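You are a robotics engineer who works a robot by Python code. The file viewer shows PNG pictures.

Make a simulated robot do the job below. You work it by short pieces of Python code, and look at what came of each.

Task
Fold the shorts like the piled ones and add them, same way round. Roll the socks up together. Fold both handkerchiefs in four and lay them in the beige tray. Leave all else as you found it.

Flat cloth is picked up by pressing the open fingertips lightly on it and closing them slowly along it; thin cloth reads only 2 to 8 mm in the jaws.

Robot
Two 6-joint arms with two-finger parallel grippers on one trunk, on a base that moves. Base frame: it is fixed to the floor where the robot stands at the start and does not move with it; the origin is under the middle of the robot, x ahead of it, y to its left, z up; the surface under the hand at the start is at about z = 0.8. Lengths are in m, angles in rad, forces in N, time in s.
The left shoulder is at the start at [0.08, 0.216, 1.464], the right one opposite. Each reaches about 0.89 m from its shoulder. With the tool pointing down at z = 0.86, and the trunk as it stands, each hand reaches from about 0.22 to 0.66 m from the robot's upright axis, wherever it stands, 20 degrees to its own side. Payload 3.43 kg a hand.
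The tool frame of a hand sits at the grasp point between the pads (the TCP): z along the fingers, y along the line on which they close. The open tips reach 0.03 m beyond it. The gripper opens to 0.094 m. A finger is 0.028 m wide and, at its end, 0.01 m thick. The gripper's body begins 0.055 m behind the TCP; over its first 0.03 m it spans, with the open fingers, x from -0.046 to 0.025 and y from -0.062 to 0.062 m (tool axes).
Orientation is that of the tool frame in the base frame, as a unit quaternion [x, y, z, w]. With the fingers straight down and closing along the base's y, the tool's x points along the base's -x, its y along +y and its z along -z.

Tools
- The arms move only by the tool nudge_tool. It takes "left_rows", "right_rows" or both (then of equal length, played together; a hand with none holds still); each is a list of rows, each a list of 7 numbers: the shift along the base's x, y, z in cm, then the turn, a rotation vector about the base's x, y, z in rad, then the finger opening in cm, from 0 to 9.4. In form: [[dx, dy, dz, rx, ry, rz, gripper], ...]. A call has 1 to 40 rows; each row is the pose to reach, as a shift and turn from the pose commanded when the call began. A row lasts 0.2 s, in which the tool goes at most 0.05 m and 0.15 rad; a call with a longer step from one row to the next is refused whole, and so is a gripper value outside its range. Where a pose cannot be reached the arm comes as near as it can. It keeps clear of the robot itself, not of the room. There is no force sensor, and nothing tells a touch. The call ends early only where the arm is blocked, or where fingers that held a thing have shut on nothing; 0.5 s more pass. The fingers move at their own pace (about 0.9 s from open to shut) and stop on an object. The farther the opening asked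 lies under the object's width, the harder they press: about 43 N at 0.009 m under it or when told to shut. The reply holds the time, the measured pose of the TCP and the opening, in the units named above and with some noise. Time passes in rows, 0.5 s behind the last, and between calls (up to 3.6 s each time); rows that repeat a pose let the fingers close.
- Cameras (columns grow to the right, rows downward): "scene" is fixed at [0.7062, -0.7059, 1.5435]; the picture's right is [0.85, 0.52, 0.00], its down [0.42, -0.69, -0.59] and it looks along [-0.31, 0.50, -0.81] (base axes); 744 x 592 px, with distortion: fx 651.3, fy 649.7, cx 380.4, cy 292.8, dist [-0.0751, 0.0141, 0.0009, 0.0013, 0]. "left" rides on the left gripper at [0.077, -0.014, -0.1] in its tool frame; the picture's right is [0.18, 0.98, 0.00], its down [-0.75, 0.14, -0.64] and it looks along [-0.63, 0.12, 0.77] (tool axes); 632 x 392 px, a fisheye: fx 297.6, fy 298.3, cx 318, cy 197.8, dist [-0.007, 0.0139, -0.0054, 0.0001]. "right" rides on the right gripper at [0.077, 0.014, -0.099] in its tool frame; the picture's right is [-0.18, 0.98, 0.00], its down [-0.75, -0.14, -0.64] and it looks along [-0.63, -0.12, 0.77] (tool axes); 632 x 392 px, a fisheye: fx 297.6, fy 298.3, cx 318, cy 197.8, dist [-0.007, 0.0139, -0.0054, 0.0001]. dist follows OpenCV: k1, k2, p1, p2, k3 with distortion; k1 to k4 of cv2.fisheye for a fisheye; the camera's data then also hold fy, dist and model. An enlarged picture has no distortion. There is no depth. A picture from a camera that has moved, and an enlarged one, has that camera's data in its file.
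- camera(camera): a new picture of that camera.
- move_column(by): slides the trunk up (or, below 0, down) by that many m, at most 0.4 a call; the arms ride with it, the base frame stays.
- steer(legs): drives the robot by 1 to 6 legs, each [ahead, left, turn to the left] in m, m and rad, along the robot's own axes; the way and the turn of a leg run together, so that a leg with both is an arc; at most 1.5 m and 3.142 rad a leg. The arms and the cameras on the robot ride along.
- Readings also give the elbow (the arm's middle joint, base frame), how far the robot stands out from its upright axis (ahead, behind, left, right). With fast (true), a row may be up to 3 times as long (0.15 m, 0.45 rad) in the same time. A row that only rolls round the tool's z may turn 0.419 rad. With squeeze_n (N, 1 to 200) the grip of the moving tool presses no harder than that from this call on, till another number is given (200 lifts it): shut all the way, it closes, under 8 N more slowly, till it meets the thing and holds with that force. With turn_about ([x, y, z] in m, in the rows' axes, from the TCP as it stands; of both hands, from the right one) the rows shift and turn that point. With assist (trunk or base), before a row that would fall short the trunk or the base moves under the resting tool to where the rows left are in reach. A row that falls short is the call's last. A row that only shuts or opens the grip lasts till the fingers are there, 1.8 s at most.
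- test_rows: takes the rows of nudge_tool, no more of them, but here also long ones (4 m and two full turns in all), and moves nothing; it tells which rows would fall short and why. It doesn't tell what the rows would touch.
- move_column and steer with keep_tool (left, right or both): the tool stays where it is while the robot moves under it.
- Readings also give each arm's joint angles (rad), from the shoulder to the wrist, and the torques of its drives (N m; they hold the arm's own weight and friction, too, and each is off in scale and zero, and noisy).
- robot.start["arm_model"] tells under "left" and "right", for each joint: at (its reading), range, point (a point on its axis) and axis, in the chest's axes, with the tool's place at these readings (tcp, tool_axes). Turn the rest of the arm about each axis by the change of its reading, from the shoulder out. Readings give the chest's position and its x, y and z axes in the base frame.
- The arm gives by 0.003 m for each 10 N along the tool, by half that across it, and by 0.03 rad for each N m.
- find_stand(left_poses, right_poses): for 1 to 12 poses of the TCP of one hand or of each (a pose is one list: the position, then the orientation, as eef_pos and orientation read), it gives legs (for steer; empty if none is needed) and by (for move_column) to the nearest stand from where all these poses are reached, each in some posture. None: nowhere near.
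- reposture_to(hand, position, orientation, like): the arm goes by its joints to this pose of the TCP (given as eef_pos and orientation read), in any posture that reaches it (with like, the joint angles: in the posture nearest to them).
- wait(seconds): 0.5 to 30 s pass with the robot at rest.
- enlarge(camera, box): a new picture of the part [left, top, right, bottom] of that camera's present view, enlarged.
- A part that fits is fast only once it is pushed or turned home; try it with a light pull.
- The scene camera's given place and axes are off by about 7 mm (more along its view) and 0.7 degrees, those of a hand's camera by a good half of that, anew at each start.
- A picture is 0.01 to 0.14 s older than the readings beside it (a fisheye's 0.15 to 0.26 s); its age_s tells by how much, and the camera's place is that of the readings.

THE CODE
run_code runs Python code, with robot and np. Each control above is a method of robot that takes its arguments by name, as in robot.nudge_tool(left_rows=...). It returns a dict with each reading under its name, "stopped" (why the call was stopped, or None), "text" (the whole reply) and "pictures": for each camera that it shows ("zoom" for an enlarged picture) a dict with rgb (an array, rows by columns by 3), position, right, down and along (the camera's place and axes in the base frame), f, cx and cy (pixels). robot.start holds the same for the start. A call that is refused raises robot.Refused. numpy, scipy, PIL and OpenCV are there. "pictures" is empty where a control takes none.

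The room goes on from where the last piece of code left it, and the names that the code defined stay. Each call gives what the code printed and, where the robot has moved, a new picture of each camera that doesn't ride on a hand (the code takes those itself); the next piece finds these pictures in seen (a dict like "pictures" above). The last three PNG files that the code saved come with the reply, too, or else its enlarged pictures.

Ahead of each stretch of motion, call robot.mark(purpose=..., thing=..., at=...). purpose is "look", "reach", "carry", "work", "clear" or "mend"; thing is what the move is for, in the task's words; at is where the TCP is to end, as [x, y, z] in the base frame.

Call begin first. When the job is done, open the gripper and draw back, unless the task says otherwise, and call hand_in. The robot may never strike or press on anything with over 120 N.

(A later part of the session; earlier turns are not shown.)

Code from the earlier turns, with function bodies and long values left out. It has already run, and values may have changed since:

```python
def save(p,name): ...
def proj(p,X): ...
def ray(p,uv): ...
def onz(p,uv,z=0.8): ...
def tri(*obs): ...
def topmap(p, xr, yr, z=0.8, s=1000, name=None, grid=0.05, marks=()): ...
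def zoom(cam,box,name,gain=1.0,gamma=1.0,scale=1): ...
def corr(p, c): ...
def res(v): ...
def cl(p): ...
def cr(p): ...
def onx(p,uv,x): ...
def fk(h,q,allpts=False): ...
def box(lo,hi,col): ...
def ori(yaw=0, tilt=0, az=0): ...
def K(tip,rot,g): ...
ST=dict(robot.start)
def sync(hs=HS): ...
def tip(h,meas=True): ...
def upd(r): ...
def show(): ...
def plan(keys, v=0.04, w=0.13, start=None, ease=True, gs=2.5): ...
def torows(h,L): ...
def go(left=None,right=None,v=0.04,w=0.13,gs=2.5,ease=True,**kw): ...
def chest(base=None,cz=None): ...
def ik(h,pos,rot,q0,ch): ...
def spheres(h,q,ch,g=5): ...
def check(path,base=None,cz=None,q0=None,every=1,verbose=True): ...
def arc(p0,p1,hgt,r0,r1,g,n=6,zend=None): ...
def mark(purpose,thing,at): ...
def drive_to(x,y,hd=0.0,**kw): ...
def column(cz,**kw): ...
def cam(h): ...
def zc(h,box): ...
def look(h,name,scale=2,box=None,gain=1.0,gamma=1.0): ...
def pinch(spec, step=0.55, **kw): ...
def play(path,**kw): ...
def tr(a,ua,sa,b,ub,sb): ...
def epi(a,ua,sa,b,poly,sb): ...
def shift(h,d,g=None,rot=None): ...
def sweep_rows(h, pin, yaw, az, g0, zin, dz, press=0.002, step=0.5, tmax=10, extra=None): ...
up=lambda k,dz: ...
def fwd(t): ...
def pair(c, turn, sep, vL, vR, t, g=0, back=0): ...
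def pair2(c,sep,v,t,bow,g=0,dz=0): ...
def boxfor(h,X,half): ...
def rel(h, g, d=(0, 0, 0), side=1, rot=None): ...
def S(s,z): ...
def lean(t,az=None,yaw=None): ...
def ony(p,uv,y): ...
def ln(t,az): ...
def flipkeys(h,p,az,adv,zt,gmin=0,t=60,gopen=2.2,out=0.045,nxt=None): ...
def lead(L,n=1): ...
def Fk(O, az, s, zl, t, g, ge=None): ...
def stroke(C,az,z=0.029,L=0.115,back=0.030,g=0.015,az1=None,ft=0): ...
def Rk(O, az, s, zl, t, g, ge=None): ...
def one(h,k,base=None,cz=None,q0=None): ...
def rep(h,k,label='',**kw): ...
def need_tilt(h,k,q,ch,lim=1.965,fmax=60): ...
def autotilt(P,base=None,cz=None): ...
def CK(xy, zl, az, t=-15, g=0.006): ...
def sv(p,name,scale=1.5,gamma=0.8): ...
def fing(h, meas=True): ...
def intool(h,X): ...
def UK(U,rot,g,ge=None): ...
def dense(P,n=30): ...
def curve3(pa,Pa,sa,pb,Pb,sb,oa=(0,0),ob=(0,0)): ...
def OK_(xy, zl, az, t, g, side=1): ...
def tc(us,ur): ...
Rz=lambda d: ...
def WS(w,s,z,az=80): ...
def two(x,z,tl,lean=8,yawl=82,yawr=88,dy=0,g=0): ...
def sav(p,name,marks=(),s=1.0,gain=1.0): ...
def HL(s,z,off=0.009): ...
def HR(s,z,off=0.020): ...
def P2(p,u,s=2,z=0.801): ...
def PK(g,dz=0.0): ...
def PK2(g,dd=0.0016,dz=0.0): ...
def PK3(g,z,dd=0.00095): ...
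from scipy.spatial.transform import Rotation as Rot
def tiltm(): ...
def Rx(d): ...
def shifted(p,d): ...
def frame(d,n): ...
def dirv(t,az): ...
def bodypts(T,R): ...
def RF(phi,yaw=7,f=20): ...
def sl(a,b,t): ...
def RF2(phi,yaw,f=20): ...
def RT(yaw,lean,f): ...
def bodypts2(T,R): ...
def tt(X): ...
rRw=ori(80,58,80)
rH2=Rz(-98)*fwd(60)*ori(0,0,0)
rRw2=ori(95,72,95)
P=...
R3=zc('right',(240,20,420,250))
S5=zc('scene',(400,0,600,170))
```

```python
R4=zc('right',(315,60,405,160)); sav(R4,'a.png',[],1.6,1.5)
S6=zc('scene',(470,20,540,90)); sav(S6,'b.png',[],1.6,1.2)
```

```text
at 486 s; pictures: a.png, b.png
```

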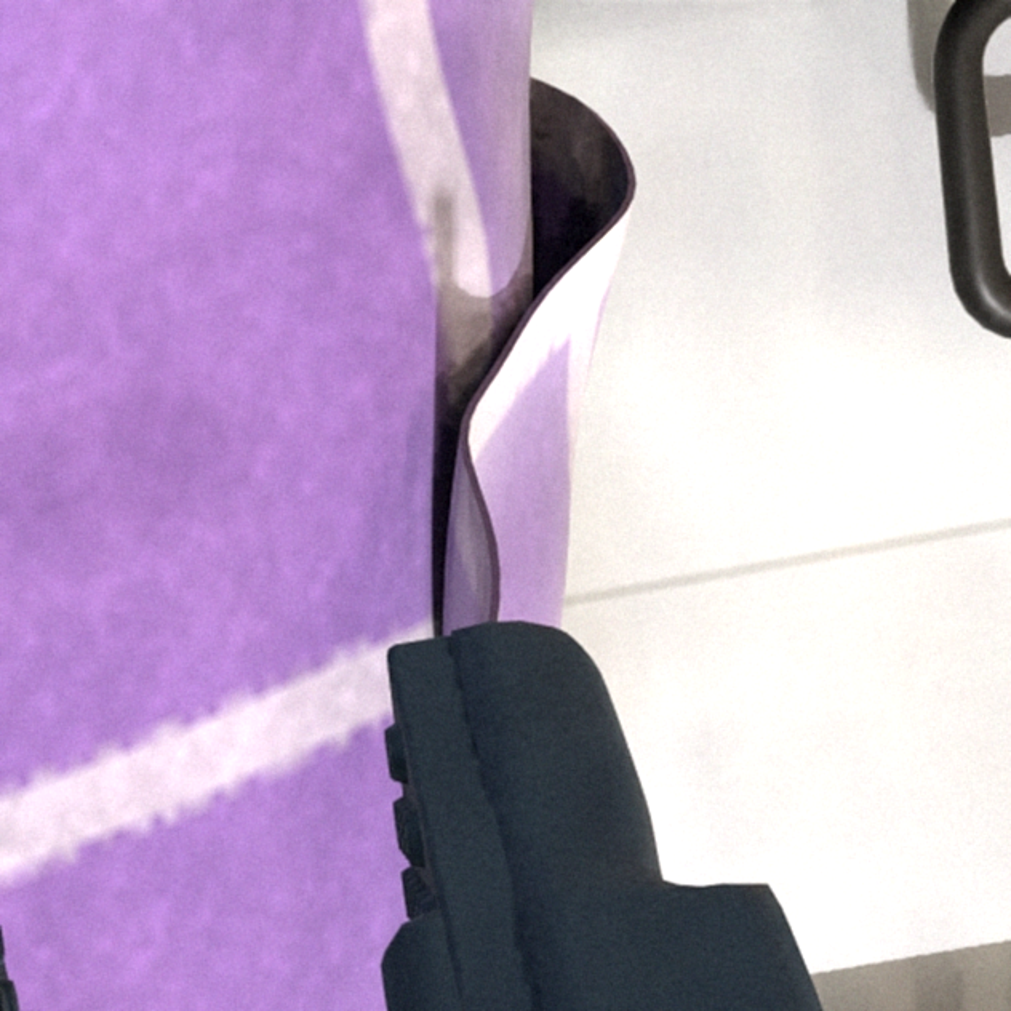

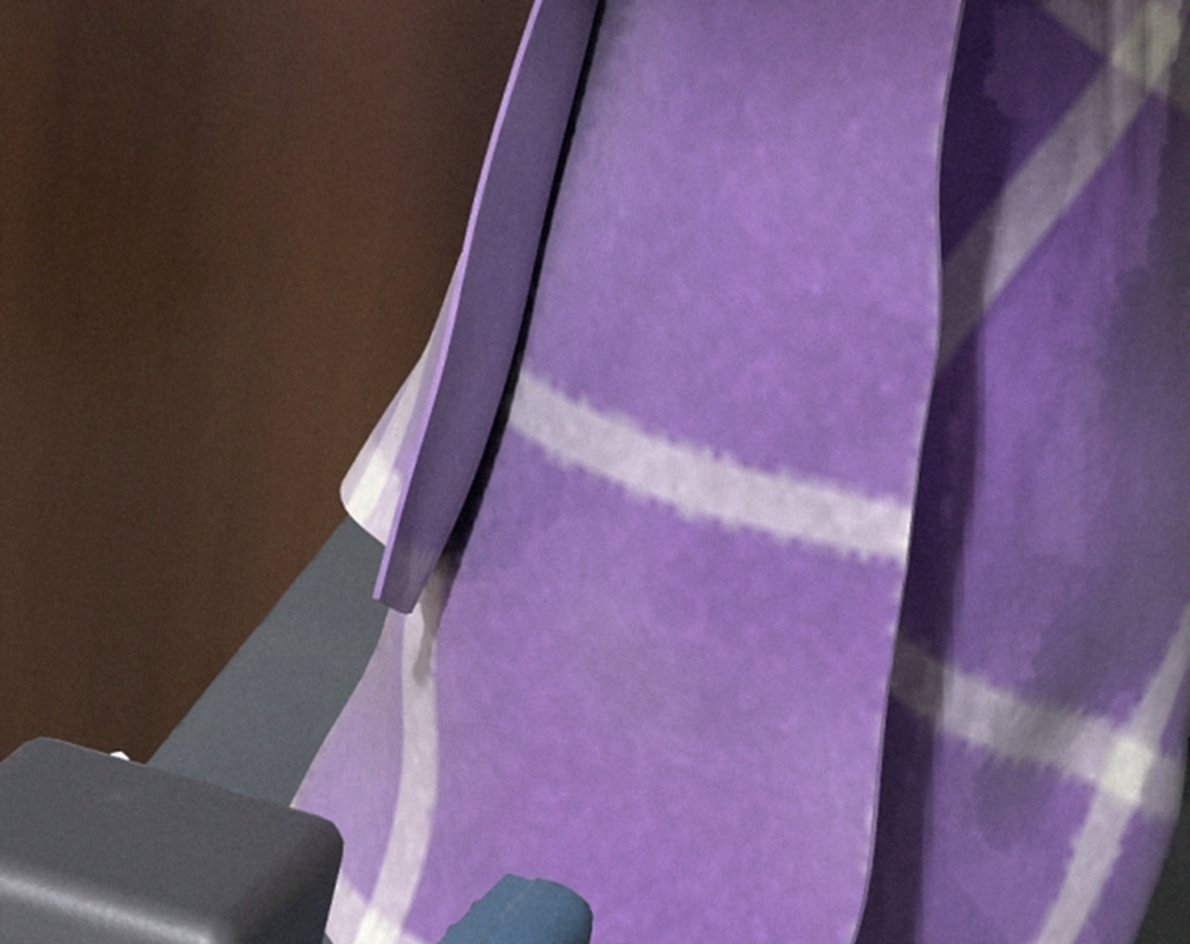

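```python
T0=tip('right'); MR=rRw2.as_matrix()
def tt(X): return ((np.array(X)[...,:3]-T0)@MR*1000).round(1)
S6_=shifted(S6,(0,-0.012,0)); S5_=shifted(S5,(0,-0.012,0))
# offset check on the finger tip
print('finger tip pred',[np.round(np.array(proj(S6_,T0+MR@np.array([x,-0.011-y,0])))*1.6) for x in(-0.011,0.011) for y in(0,0.008)])
for v in (560,600,640,680,720):
    X,e=tr(R4,(495-(v-600)*0.08,v),1.6,S6_,(377,598),1.6); print(v,X.round(4),round(e,4),tt(X))
C=curve3(R4,[(497,620),(495,560),(467,445)],1.6,S6_,[(375,598),(410,612),(440,555),(455,520)],1.6); print(np.round(C,4),tt(C))
X,e=tr(R4,(425,655),1.6,S6_,(520,400),1.6); print('D face stripe',X.round(4),round(e,4),tt(X))
X,e=tr(R3,(270,222),1.6,S5_,(644,552),1.5); print('D',X.round(4),round(e,4),tt(X))
X,e=tr(R4,(633,185),1.6,S6_,(342,492),1.6); print('B back',X.round(4),round(e,4),tt(X))
print('finger in R4',[np.round(np.array(proj(R4,T0+MR@np.array([x,0.011,0])))*1.6) for x in(-0.011,0.011)])
```

```text
finger tip pred [array([529., 909.]), array([603., 931.]), array([ 475., 1115.]), array([ 548., 1137.])]
560 [0.4313 0.0468 0.9852] 0.0018 [-13.5  30.5  73.8]
600 [0.4326 0.0433 0.9878] 0.0018 [-14.8  29.5  69.6]
640 [0.4338 0.0398 0.9904] 0.0019 [-16.2  28.6  65.4]
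680 [0.435  0.0363 0.9929] 0.0019 [-17.5  27.7  61.2]
720 [0.4361 0.033  0.9954] 0.0019 [-18.8  26.9  57.2]
[[0.4329 0.0414 0.9891 0.0019 0.    ]
 [0.4314 0.0467 0.9852 0.0015 0.    ]
 [0.4294 0.0575 0.9771 0.     0.022 ]] [[-15.5  29.4  67.4]
 [-13.4  30.4  73.7]
 [ -9.1  31.5  86.6]]
D face stripe [0.4345 0.0735 0.9955] 0.0017 [-31.4  25.   95.7]
D [0.4871 0.0499 0.9337] 0.0011 [ 36.1 -25.3  88.1]
B back [0.4062 0.0988 0.9589] 0.0019 [ -5.1  51.  133.3]
finger in R4 [array([ 288., 1081.]), array([236., 755.])]
at 486 s; pictures: none, as the robot has not moved
```

```python
def fixR(p):
    M=Rot.from_quat(ST['right_orientation']).as_matrix(); return shifted(p,-0.006*M[:,1]-0.0015*M[:,0])
R4_=fixR(R4); R3_=fixR(R3)
S6_=shifted(S6,(0.001,-0.014,0)); S5_=shifted(S5,(0.001,-0.014,0))
print('finger in R4',[np.round(np.array(proj(R4_,T0+MR@np.array([x,0.011,0])))*1.6) for x in(0.0125,)],'finger tip pred',[np.round(np.array(proj(S6_,T0+MR@np.array([x,-0.011-y,0])))*1.6) for x in(-0.0125,) for y in(0,0.008)])
for v in (600,640,680,720,800):
    X,e=tr(R4_,(495-(v-600)*0.08,v),1.6,S6_,(377,598),1.6); print(v,X.round(4),round(e,4),tt(X))
X,e=tr(R4_,(425,655),1.6,S6_,(520,400),1.6); print('D face stripe',X.round(4),round(e,4),tt(X))
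X,e=tr(R3_,(270,222),1.6,S5_,(644,552),1.5); print('D',X.round(4),round(e,4),tt(X))
X,e=tr(R4_,(633,185),1.6,S6_,(342,492),1.6); print('B back',X.round(4),round(e,4),tt(X))
```

```text
finger in R4 [array([338., 687.])] finger tip pred [array([532., 880.]), array([606., 902.])]
600 [0.4369 0.0391 0.9892] 0.0007 [-14.8  25.6  64.8]
640 [0.4381 0.0357 0.9917] 0.0006 [-16.1  24.7  60.8]
680 [0.4392 0.0323 0.9942] 0.0006 [-17.4  23.9  56.7]
720 [0.4404 0.029  0.9966] 0.0005 [-18.6  23.   52.7]
800 [0.4426 0.0227 1.0013] 0.0005 [-21.1  21.4  45.1]
D face stripe [0.4388 0.0692 0.9968] 0.0007 [-31.2  21.1  90.9]
D [0.4909 0.0428 0.9368] 0.0005 [ 35.4 -28.5  80.1]
B back [0.4108 0.094  0.9608] 0.0007 [ -5.4  46.8 127.8]
at 486 s; pictures: none, as the robot has not moved
```

```python
TB=T0+MR@np.array([-0.028,0.025,0.083])
mark('reach','purple handkerchief, side corner',TB)
go(right=[K(T0+MR@np.array([-0.028,0.025,0.045]),rRw2,2.0)],v=0.02)
show()
R4=zc('right',(280,70,390,200)); sav(R4,'a.png',[],1.6,1.5)
S6=zc('scene',(465,20,545,100)); sav(S6,'b.png',[],1.4,1.2)
```

```text
left tip [0.4599 0.0901 1.1957] err mm [-0.1  0.1  0.7] rot 0.003 open 0.0016 q [-0.054, 0.204, 0.0, 2.047, 1.185, -1.937, -0.981] tau [-0.95, 11.49, 0.98, 7.45, 0.95, 0.59, 0.11]
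right tip [0.4389 0.0246 1.0087] err mm [0.1 0.2 0.8] rot 0.003 open 0.0219 q [0.218, 0.037, 0.0, 1.504, 1.229, -1.866, -1.709] tau [0.57, 7.67, -0.26, 4.25, 1.32, -0.24, -0.18]
t 487.3 base [0.0248, 0.1013, -0.016] chest [0.0255, 0.1043, 1.4896]
at 487 s; pictures: scene, a.png, b.png
```

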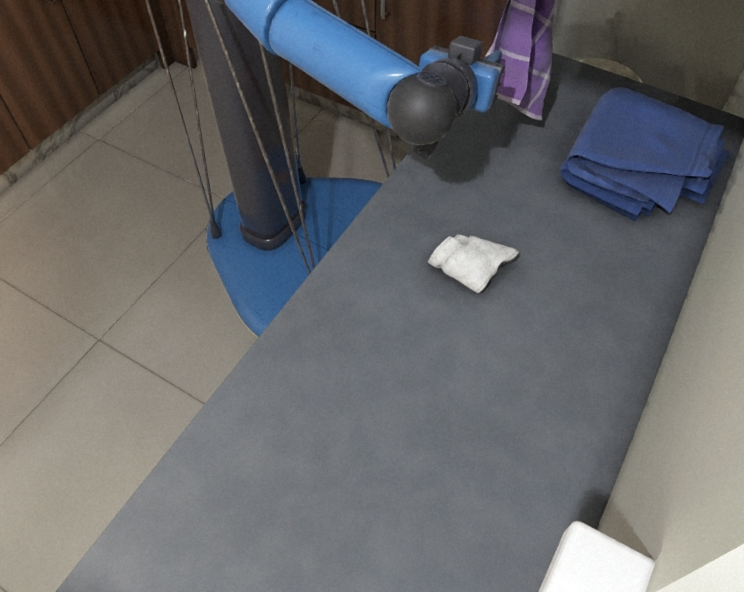

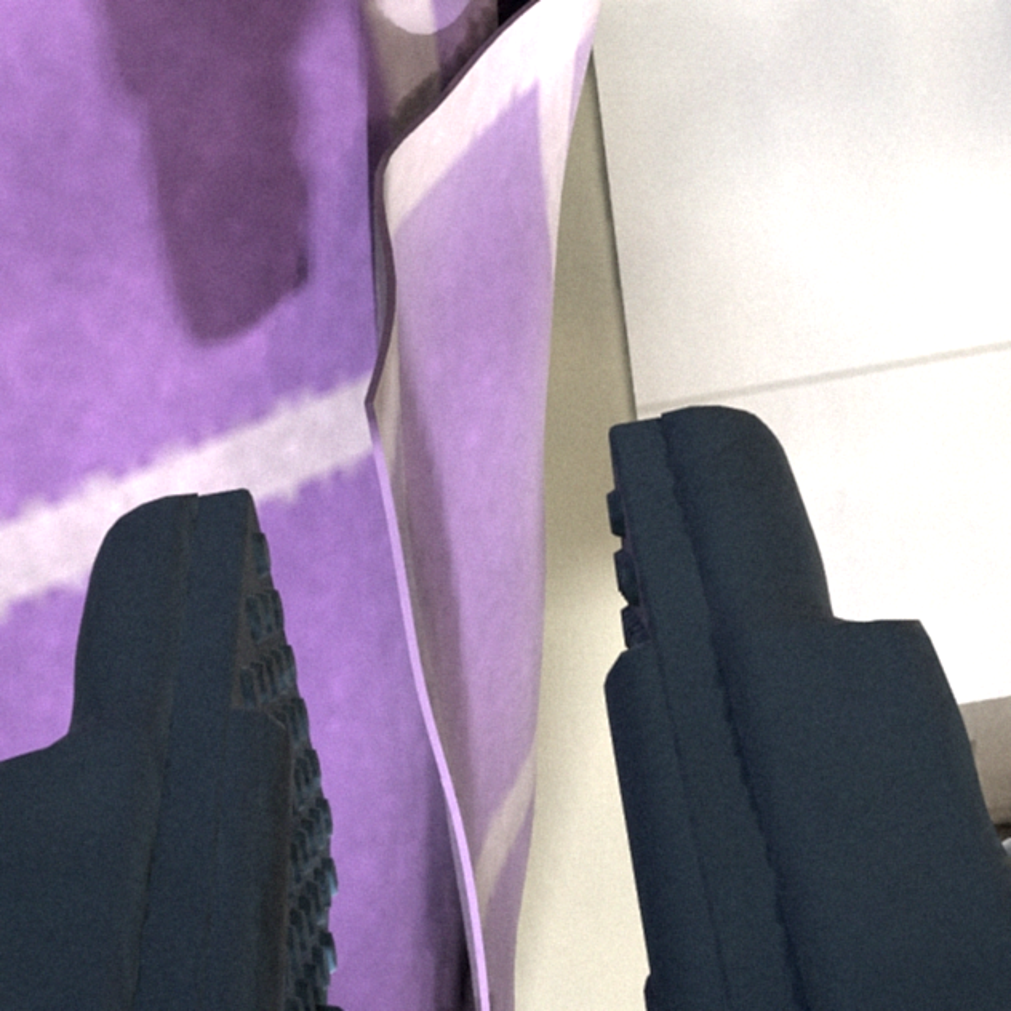

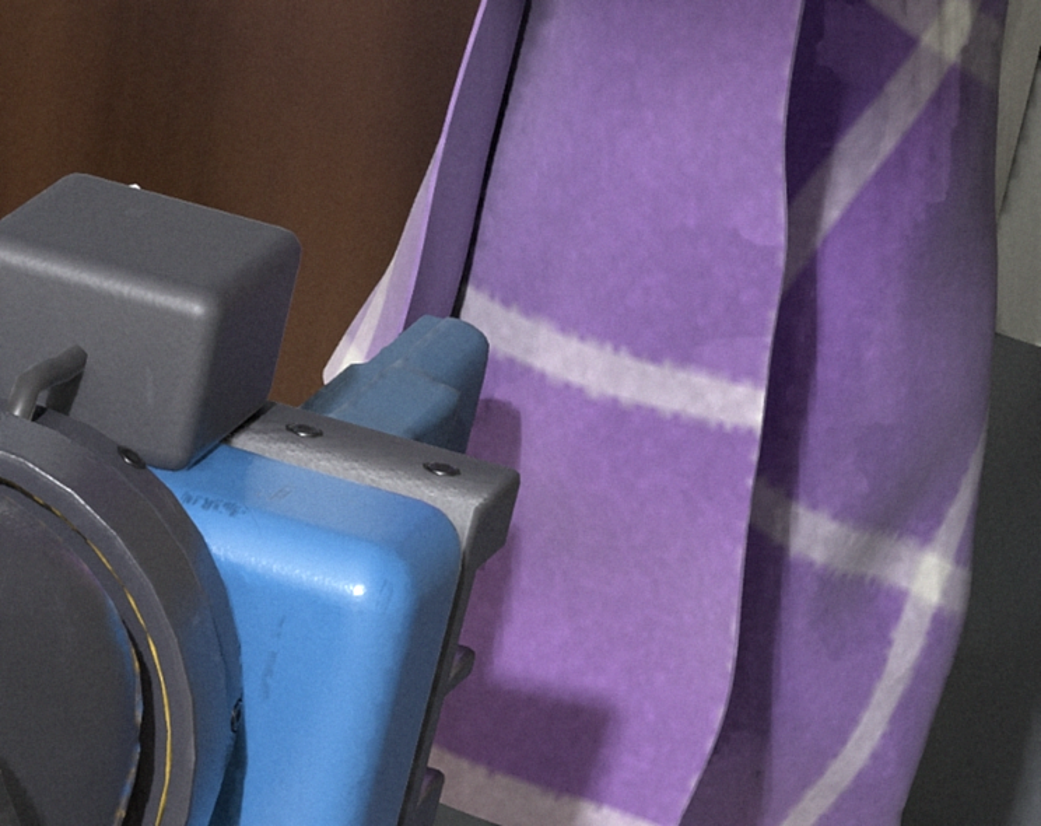

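```python
T0=tip('right'); R4_=fixR(R4)
X,e=tr(R4_,(370,403),1.6,S6_,(377,598),1.6); print(X.round(4),e,tt(X))
b=tt(X)/1000
assert 0.008<b[2]<0.035 and abs(b[1])<0.006
TB=T0+MR@np.array([b[0]-0.0125,b[1]+0.001,b[2]+0.021])
go(right=[K(TB,rRw2,2.0)],v=0.012)
R5=zc('right',(280,70,390,200)); sav(R5,'a.png',[],1.4,1.5)
S7=zc('scene',(465,10,545,90)); sav(S7,'b.png',[],1.2,1.2)
```

```text
[0.4393 0.034  0.9926] 0.0013 [12.4 -1.2 13.8]
at 489 s; pictures: scene, a.png, b.png
```

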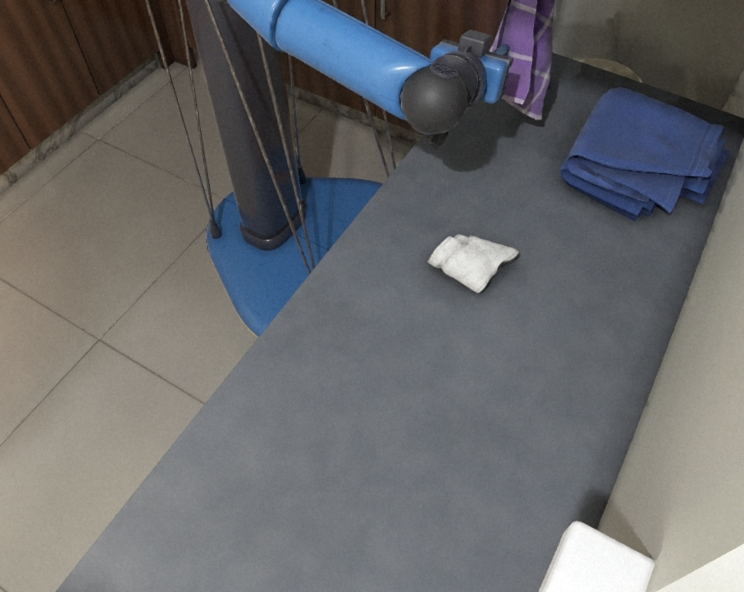

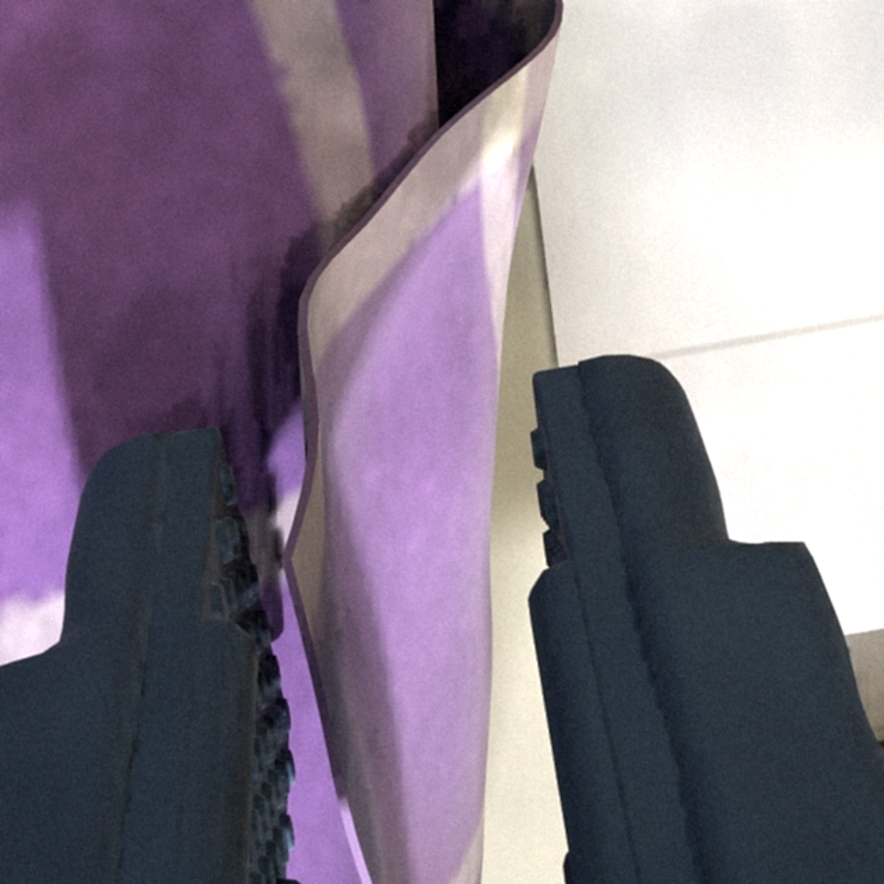

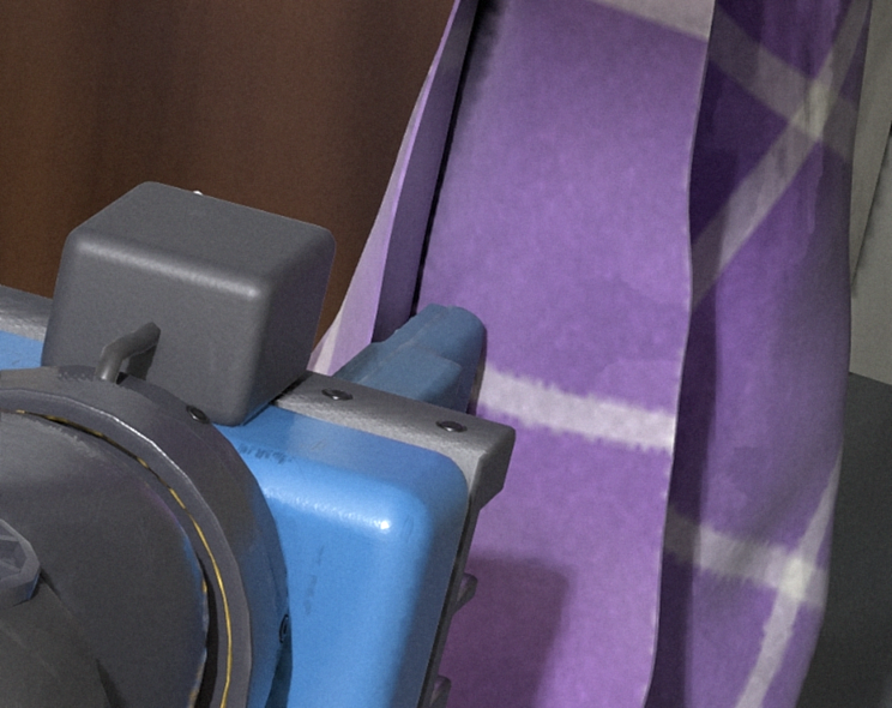

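```python
go(right=[K(TB-0.002*MR[:,1],rRw2,0.9),K(TB-0.004*MR[:,1],rRw2,0.0),K(TB-0.004*MR[:,1]+[0,0,0.001],rRw2,0.0)],v=0.01,gs=1.2)
show()
def LC(f,lean=22,yaw=90): return fwd(f)*Rx(lean)*ori(yaw,0,0)
def RC(f,lean=8,yaw=90): return fwd(f)*Rx(lean)*ori(yaw,0,0)
print(LC(30).as_matrix().round(2))
keysL=[K([0.47,0.105,1.19],Rz(-55)*fwd(52)*ori(0,0,0),0),K([0.485,0.125,1.175],Rz(-12)*fwd(44)*ori(8,0,0),0),K([0.50,0.145,1.155],fwd(38)*Rx(8)*ori(48,0,0),0),K([0.51,0.16,1.14],LC(33),0)]
keysR=[K([0.445,0.005,1.02],fwd(8)*Rx(62)*ori(92,0,0),0),K([0.465,-0.035,1.055],fwd(18)*Rx(46)*ori(90,0,0),0),K([0.49,-0.058,1.10],fwd(27)*Rx(27)*ori(90,0,0),0),K([0.51,-0.062,1.14],RC(33,12),0)]
P=plan(dict(left=keysL,right=keysR),v=0.03,w=0.13)
check(P,every=2)
print([round(np.linalg.norm(np.array(a[0])-np.array(b[0])),3) for a,b in zip(keysL,keysR)])
```

```text
left tip [0.4599 0.0901 1.1957] err mm [-0.1  0.1  0.7] rot 0.003 open 0.0016 q [-0.054, 0.204, 0.0, 2.047, 1.185, -1.937, -0.981] tau [-0.8, 11.38, 0.64, 7.43, 0.99, 0.61, 0.11]
right tip [0.4405 0.0581 0.9991] err mm [0.3 0.1 0.1] rot 0.003 open 0.0018 q [0.127, 0.026, 0.0, 1.484, 1.236, -1.77, -1.705] tau [0.2, 6.69, -0.24, 4.68, 1.25, -0.14, -0.14]
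t 489.6 base [0.0248, 0.1013, -0.016] chest [0.0255, 0.1043, 1.4896]
[[ 0.19 -0.87  0.46]
 [-0.93  0.    0.37]
 [-0.32 -0.5  -0.8 ]]
 0 | l [-0.05  0.18  2.09  1.15 -1.91 -0.95] e0.000 wall0.280 sill0.69 tab0.345 | r [ 0.13  0.02  1.50  1.22 -1.77 -1.70] e0.000 wall0.300 sill0.43 tab0.141 | gap 0.164
 2 | l [-0.06  0.09  2.23  0.99 -1.81 -0.80] e0.000 wall0.299 sill0.69 tab0.365 | r [ 0.18 -0.01  1.59  1.18 -1.78 -1.71] e0.000 wall0.304 sill0.42 tab0.156 | gap 0.171
 4 | l [-0.12  0.01  2.36  0.78 -1.70 -0.64] e0.000 wall0.318 sill0.70 tab0.381 | r [ 0.22 -0.03  1.67  1.14 -1.79 -1.73] e0.000 wall0.308 sill0.42 tab0.171 | gap 0.177
 6 | l [-0.22 -0.05  2.45  0.53 -1.62 -0.44] e0.000 wall0.333 sill0.70 tab0.386 | r [ 0.24 -0.05  1.75  1.09 -1.79 -1.74] e0.000 wall0.311 sill0.42 tab0.187 | gap 0.181
 8 | l [-0.33 -0.08  2.49  0.29 -1.58 -0.19] e0.000 wall0.331 sill0.70 tab0.388 | r [ 0.26 -0.06  1.83  1.03 -1.80 -1.72] e0.000 wall0.312 sill0.42 tab0.208 | gap 0.180
10 | l [-0.46 -0.08  2.50  0.04 -1.59  0.07] e0.000 wall0.328 sill0.70 tab0.390 | r [ 0.27 -0.06  1.91  0.97 -1.81 -1.71] e0.000 wall0.310 sill0.43 tab0.229 | gap 0.180
12 | l [-0.57 -0.04  2.47 -0.20 -1.66  0.31] e0.000 wall0.326 sill0.70 tab0.393 | r [ 0.26 -0.06  1.98  0.91 -1.81 -1.70] e0.000 wall0.309 sill0.44 tab0.251 | gap 0.179
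14 | l [-0.63 -0.00  2.42 -0.34 -1.72  0.54] e0.000 wall0.322 sill0.70 tab0.394 | r [ 0.25 -0.06  2.05  0.84 -1.81 -1.68] e0.000 wall0.308 sill0.44 tab0.274 | gap 0.170
16 | l [-0.66  0.02  2.38 -0.43 -1.75  0.78] e0.000 wall0.317 sill0.70 tab0.395 | r [ 0.23 -0.05  2.12  0.76 -1.80 -1.66] e0.000 wall0.308 sill0.43 tab0.297 | gap 0.159
18 | l [-0.67  0.06  2.33 -0.50 -1.80  1.01] e0.000 wall0.312 sill0.69 tab0.398 | r [ 0.20 -0.05  2.19  0.67 -1.79 -1.64] e0.000 wall0.307 sill0.43 tab0.320 | gap 0.138
20 | l [-0.67  0.10  2.28 -0.54 -1.87  1.23] e0.000 wall0.307 sill0.68 tab0.396 | r [ 0.16 -0.04  2.25  0.57 -1.79 -1.61] e0.000 wall0.306 sill0.44 tab0.337 | gap 0.108
22 | l [-0.69  0.13  2.23 -0.61 -1.89  1.47] e0.000 wall0.302 sill0.66 tab0.388 | r [ 0.11 -0.03  2.30  0.47 -1.79 -1.58] e0.000 wall0.305 sill0.45 tab0.351 | gap 0.078
24 | l [-0.70  0.16  2.17 -0.68 -1.93  1.70] e0.000 wall0.298 sill0.64 tab0.381 | r [ 0.05 -0.02  2.34  0.36 -1.79 -1.55] e0.000 wall0.302 sill0.46 tab0.364 | gap 0.055
26 | l [-0.70  0.19  2.10 -0.73 -1.97  1.92] e0.000 wall0.295 sill0.62 tab0.376 | r [-0.01 -0.00  2.37  0.24 -1.80 -1.52] e0.000 wall0.296 sill0.47 tab0.376 | gap 0.043
27 | l [-0.69  0.20  2.08 -0.74 -1.99  1.98] e0.000 wall0.294 sill0.62 tab0.374 | r [-0.03  0.00  2.38  0.21 -1.80 -1.51] e0.000 wall0.294 sill0.47 tab0.379 | gap 0.043
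[np.float64(0.228), np.float64(0.222), np.float64(0.219), np.float64(0.217)]
at 490 s; pictures: scene
```

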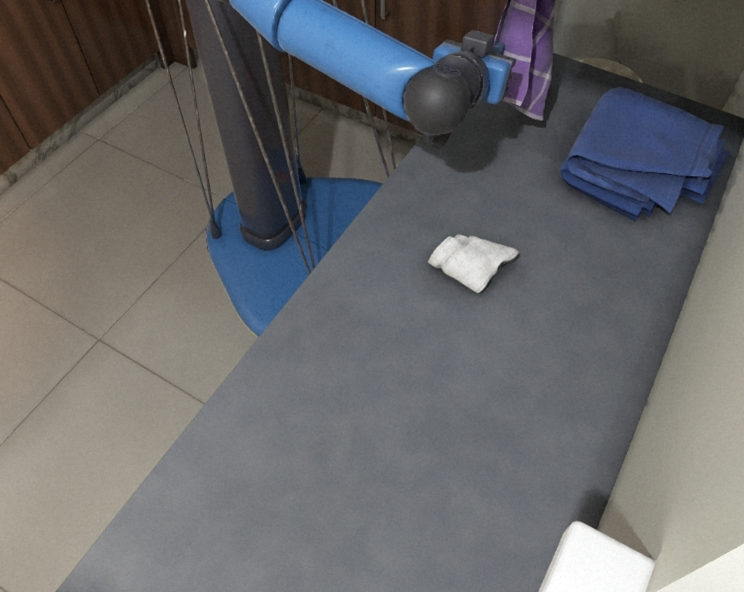

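```python
keysL=[K([0.47,0.10,1.183],Rz(-55)*fwd(52)*ori(0,0,0),0),K([0.485,0.115,1.168],Rz(-12)*fwd(44)*ori(8,0,0),0),K([0.50,0.138,1.152],fwd(38)*Rx(8)*ori(48,0,0),0),K([0.51,0.16,1.14],LC(34),0)]
keysR=[K([0.447,0.015,1.012],fwd(8)*Rx(62)*ori(92,0,0),0),K([0.465,-0.035,1.05],fwd(18)*Rx(46)*ori(90,0,0),0),K([0.49,-0.055,1.10],fwd(27)*Rx(27)*ori(90,0,0),0),K([0.51,-0.062,1.14],RC(33,13),0)]
P=plan(dict(left=keysL,right=keysR),v=0.03,w=0.13)
sp=[0.47-0.447,0.085,0.171]; print(np.linalg.norm(sp),np.linalg.norm([0.02,0.15,0.118]),np.linalg.norm([0.01,0.193,0.052]))
mark('work','purple handkerchief',[0.51,0.05,1.14])
play(P); show()
L4=look('left','a.png',2); R2=look('right','b.png',2,None,1.2)
S4=zc('scene',(400,0,640,200)); sav(S4,'c.png',[],1.4,1.15)
```

```text
0.19234084329647722 0.19189580506097573 0.20013245613842848
left tip [0.5094 0.1595 1.1406] err mm [-0.6 -0.5  0.6] rot 0.010 open 0.0016 q [-0.71, 0.199, 0.0, 2.082, -0.752, -1.977, 1.993] tau [-0.82, 11.35, 0.96, 7.61, -0.62, 0.53, 0.14]
right tip [ 0.51   -0.0618  1.1403] err mm [-0.   0.2  0.3] rot 0.003 open 0.0018 q [-0.009, 0.005, 0.0, 2.379, 0.239, -1.805, -1.524] tau [0.16, 6.07, -0.28, 4.26, 0.18, 1.2, -0.2]
t 496.7 base [0.0248, 0.1013, -0.016] chest [0.0253, 0.1041, 1.4896]
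at 498 s; pictures: scene, a.png, b.png, c.png
```

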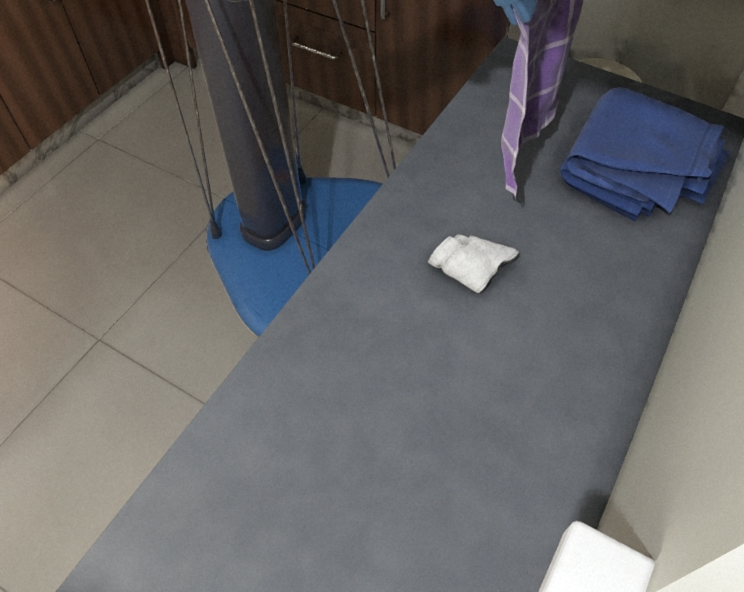

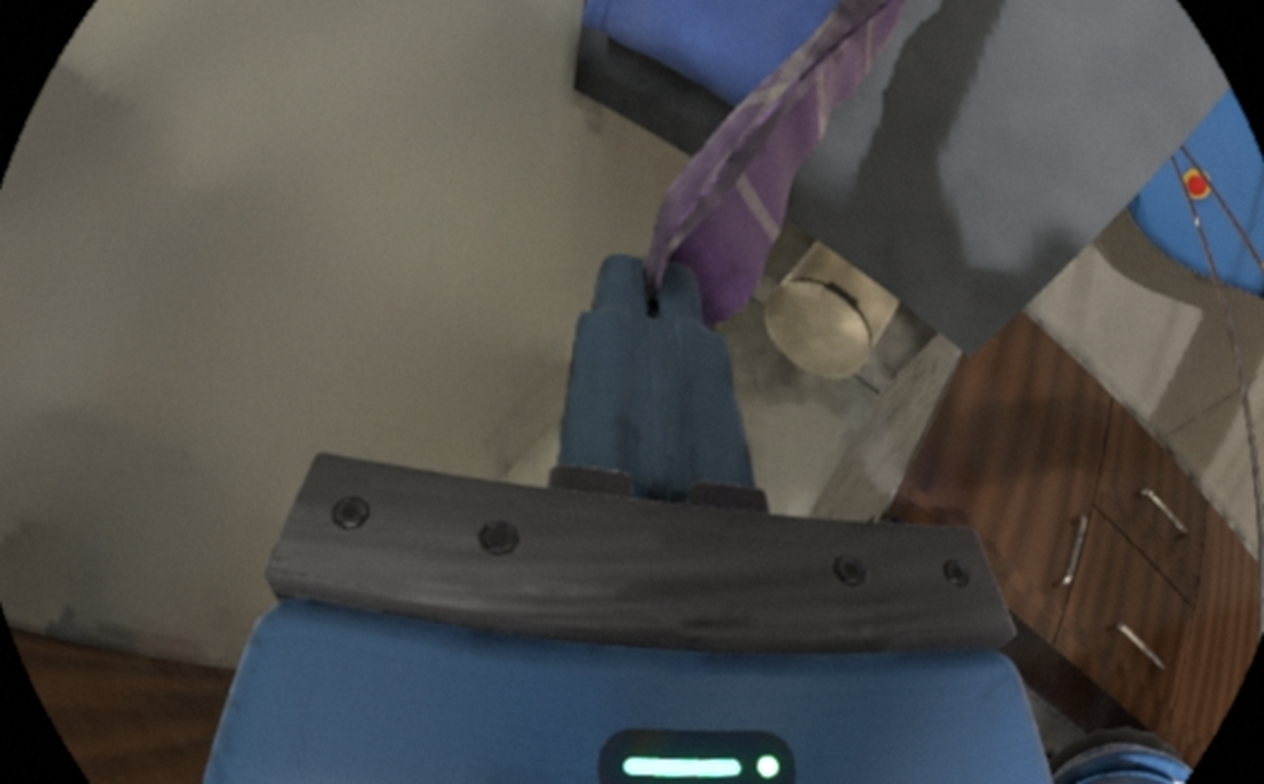

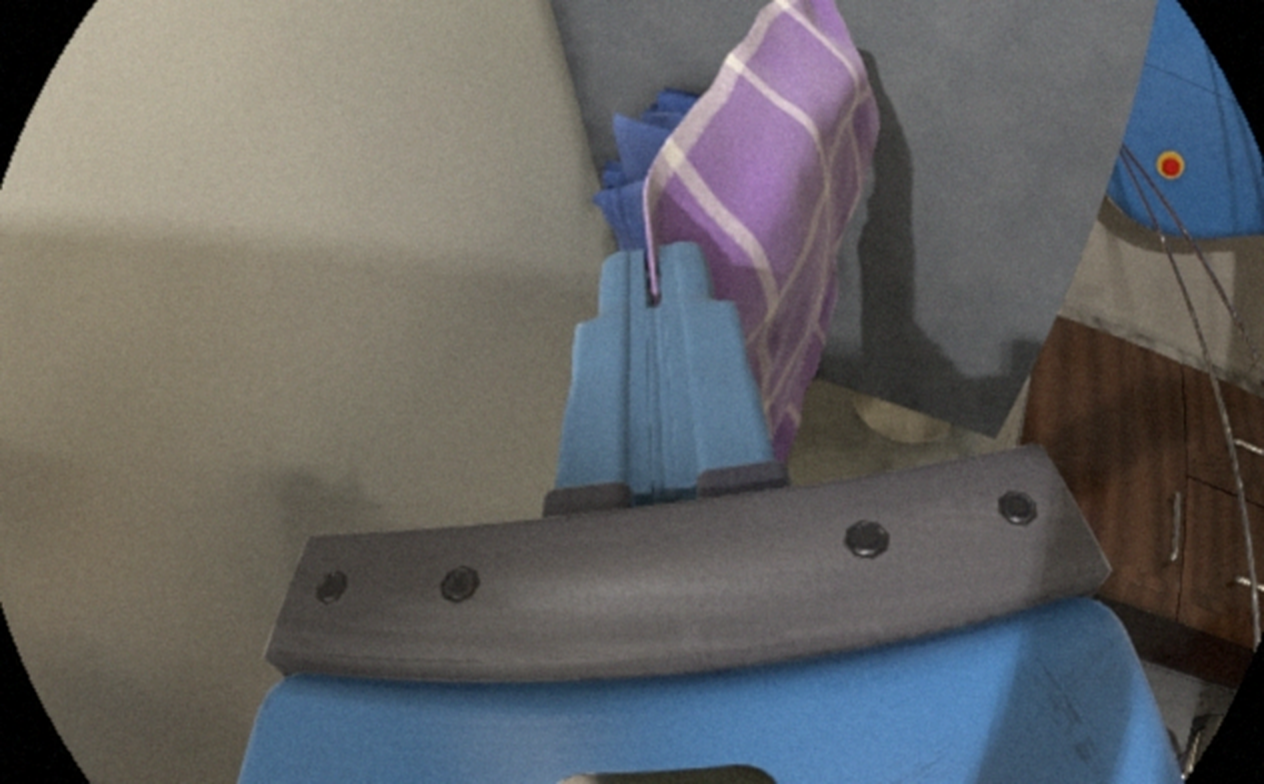

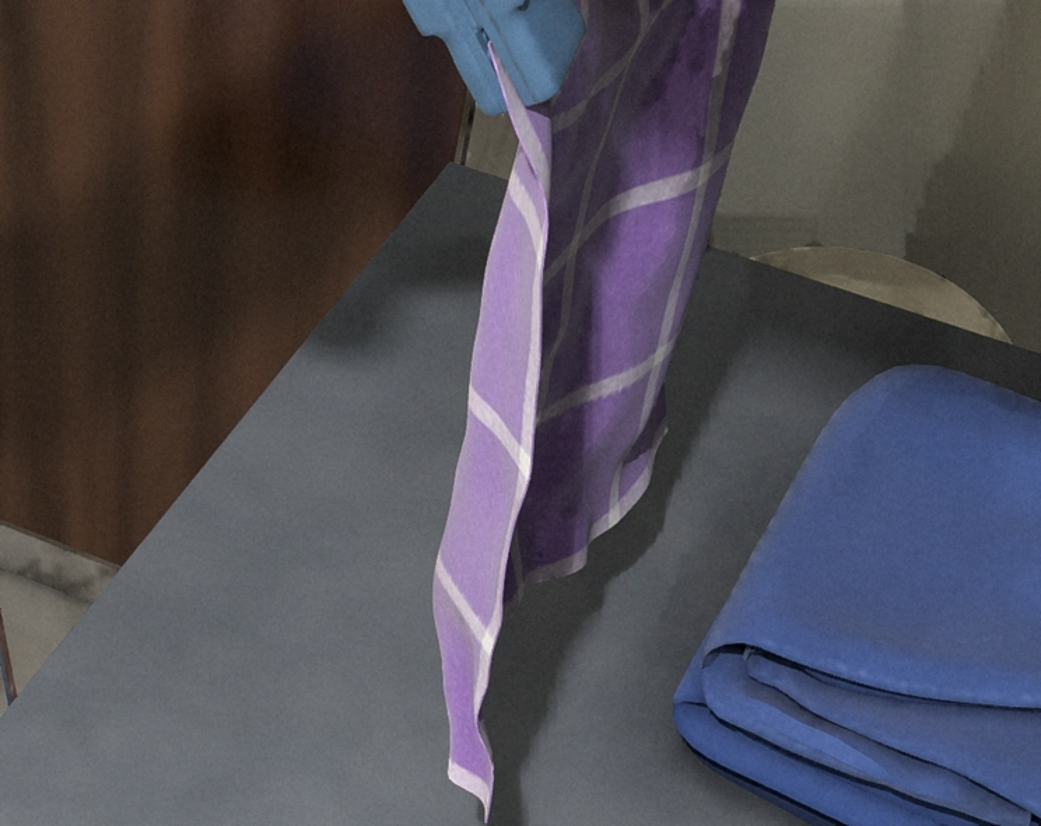

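```python
mark('carry','purple handkerchief',[0.51,-0.53,1.158])
column(1.507)
drive_to(0.025,-0.477,0.0); show()
dy=0.085
def two2(x,z,f,yc=-0.44,span=0.226,ll=20,lr=10):
    return K([x,yc+span/2,z],LC(f,ll),0),K([x,yc-span/2,z],RC(f,lr),0)
a=two2(0.60,1.185,38,-0.485,0.224); b=two2(0.69,1.205,40)
P=plan(dict(left=[a[0],b[0]],right=[a[1],b[1]]),v=0.03)
check(P,every=2)
```

```text
left tip [ 0.5111 -0.4104  1.1579] err mm [0. 0. 0.] rot 0.000 open 0.0016 q [-0.709, 0.201, 0.0, 2.082, -0.752, -1.979, 1.997] tau [-0.98, 11.44, 1.2, 7.77, -0.56, 0.57, 0.14]
right tip [ 0.5122 -0.6324  1.1578] err mm [0. 0. 0.] rot 0.000 open 0.0018 q [-0.009, 0.005, 0.0, 2.379, 0.239, -1.805, -1.524] tau [-0.01, 6.57, -0.19, 4.19, 0.07, 1.06, -0.17]
t 503.6 base [0.0261, -0.467, -0.011] chest [0.027, -0.4674, 1.5071]
 0 | l [-0.68  0.22  2.07 -0.74 -1.95  1.98] e0.000 wall0.279 sill0.26 tab0.390 | r [-0.03  0.04  2.35  0.22 -1.79 -1.51] e0.000 wall0.278 sill0.23 tab0.400 | gap 0.044
 2 | l [-0.56  0.28  2.02 -0.68 -1.86  1.91] e0.000 wall0.228 sill0.23 tab0.378 | r [-0.11  0.16  2.24  0.13 -1.74 -1.47] e0.000 wall0.228 sill0.19 tab0.397 | gap 0.043
 4 | l [-0.45  0.36  1.93 -0.62 -1.78  1.86] e0.000 wall0.178 sill0.22 tab0.367 | r [-0.16  0.28  2.09  0.08 -1.69 -1.44] e0.000 wall0.179 sill0.15 tab0.360 | gap 0.044
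 6 | l [-0.35  0.45  1.82 -0.57 -1.70  1.82] e0.000 wall0.129 sill0.21 tab0.339 | r [-0.20  0.41  1.92  0.05 -1.62 -1.42] e0.000 wall0.129 sill0.12 tab0.354 | gap 0.045
 7 | l [-0.33  0.47  1.79 -0.55 -1.68  1.81] e0.000 wall0.115 sill0.21 tab0.343 | r [-0.21  0.44  1.87  0.04 -1.60 -1.42] e0.000 wall0.115 sill0.11 tab0.337 | gap 0.045
at 504 s; pictures: scene
```

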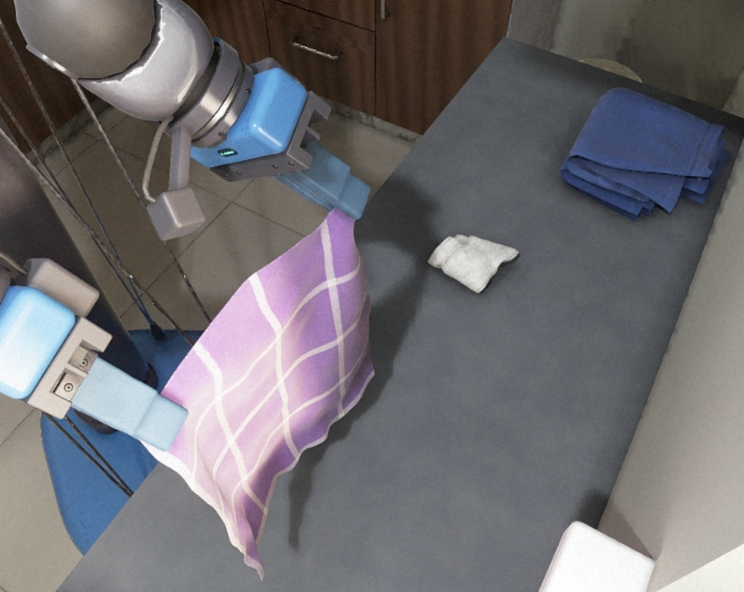

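```python
S4=zc('scene',(120,160,420,590)); sav(S4,'a.png',[],1.5,1.0)
S5=zc('scene',(410,215,540,310)); sav(S5,'b.png',[],1.2,1.0)
S6=zc('scene',(290,160,400,270)); sav(S6,'c.png',[],1.2,1.0)
```

```text
at 506 s; pictures: a.png, b.png, c.png
```

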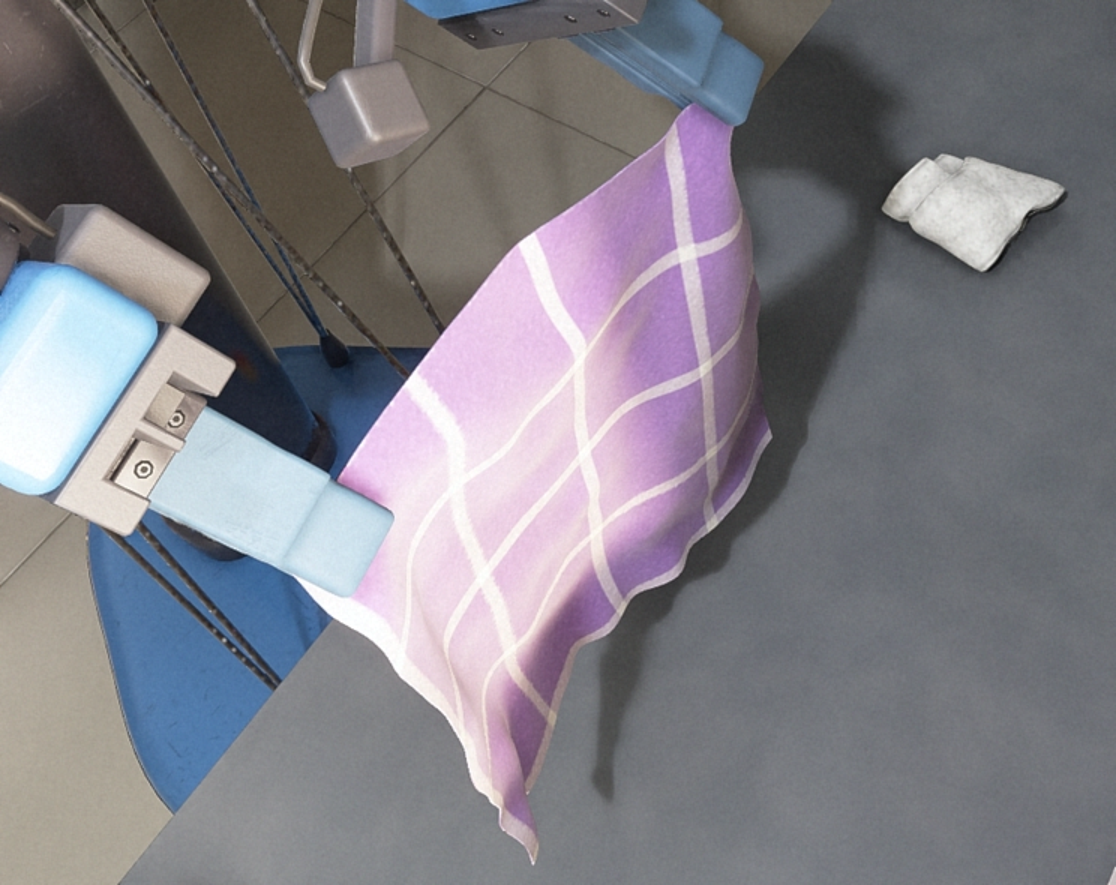

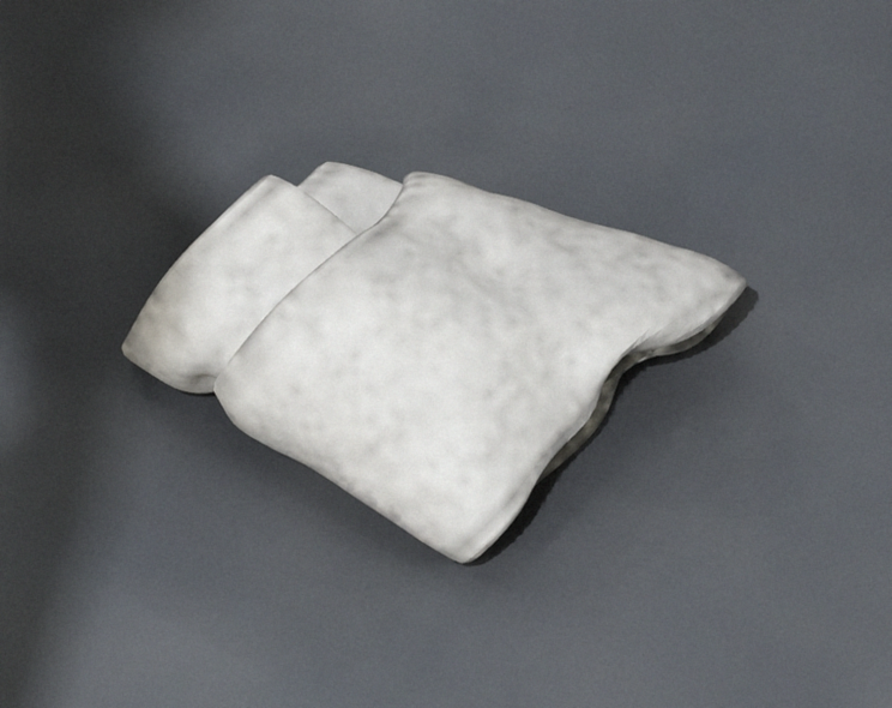

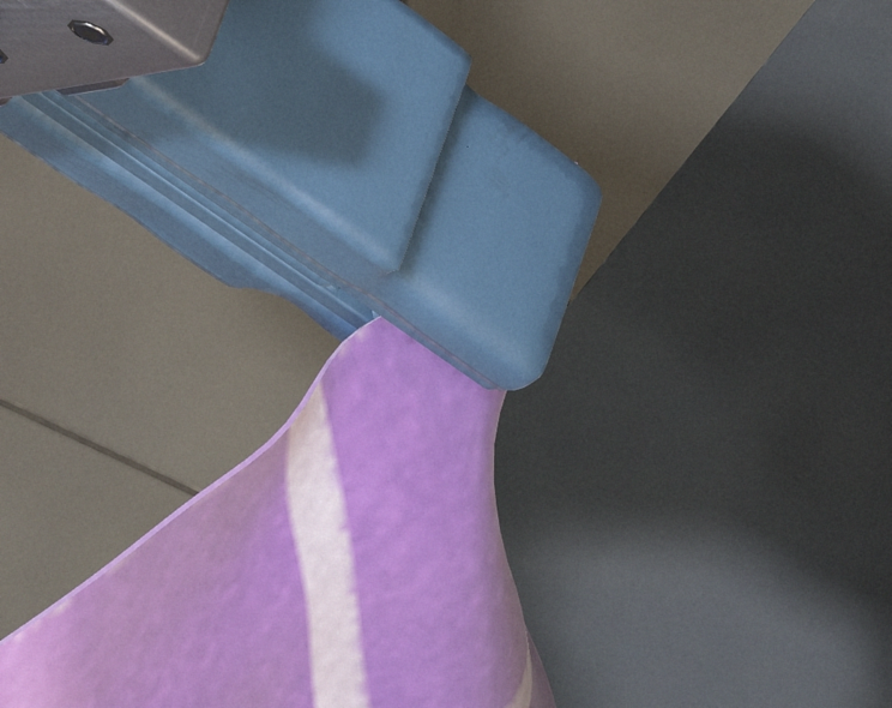

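```python
mark('work','purple handkerchief',[0.69,-0.44,1.088])
play(P); column(1.39); show()
S4=zc('scene',(300,200,744,592)); sav(S4,'a.png',[],1.5,1.0)
R2=look('right','b.png',2,None,1.1)
```

```text
left tip [ 0.6898 -0.3292  1.0889] err mm [0. 0. 0.] rot 0.000 open 0.0016 q [-0.326, 0.471, 0.0, 1.792, -0.555, -1.684, 1.808] tau [-0.2, 16.81, 1.07, 7.85, -0.44, 0.81, 0.16]
right tip [ 0.6895 -0.555   1.089 ] err mm [0. 0. 0.] rot 0.000 open 0.0018 q [-0.216, 0.44, 0.0, 1.876, 0.044, -1.602, -1.41] tau [0.26, 13.34, -0.1, 4.48, 0.01, 1.35, -0.2]
t 510.1 base [0.0261, -0.4672, -0.011] chest [0.0267, -0.4696, 1.3905]
at 511 s; pictures: scene, a.png, b.png
```

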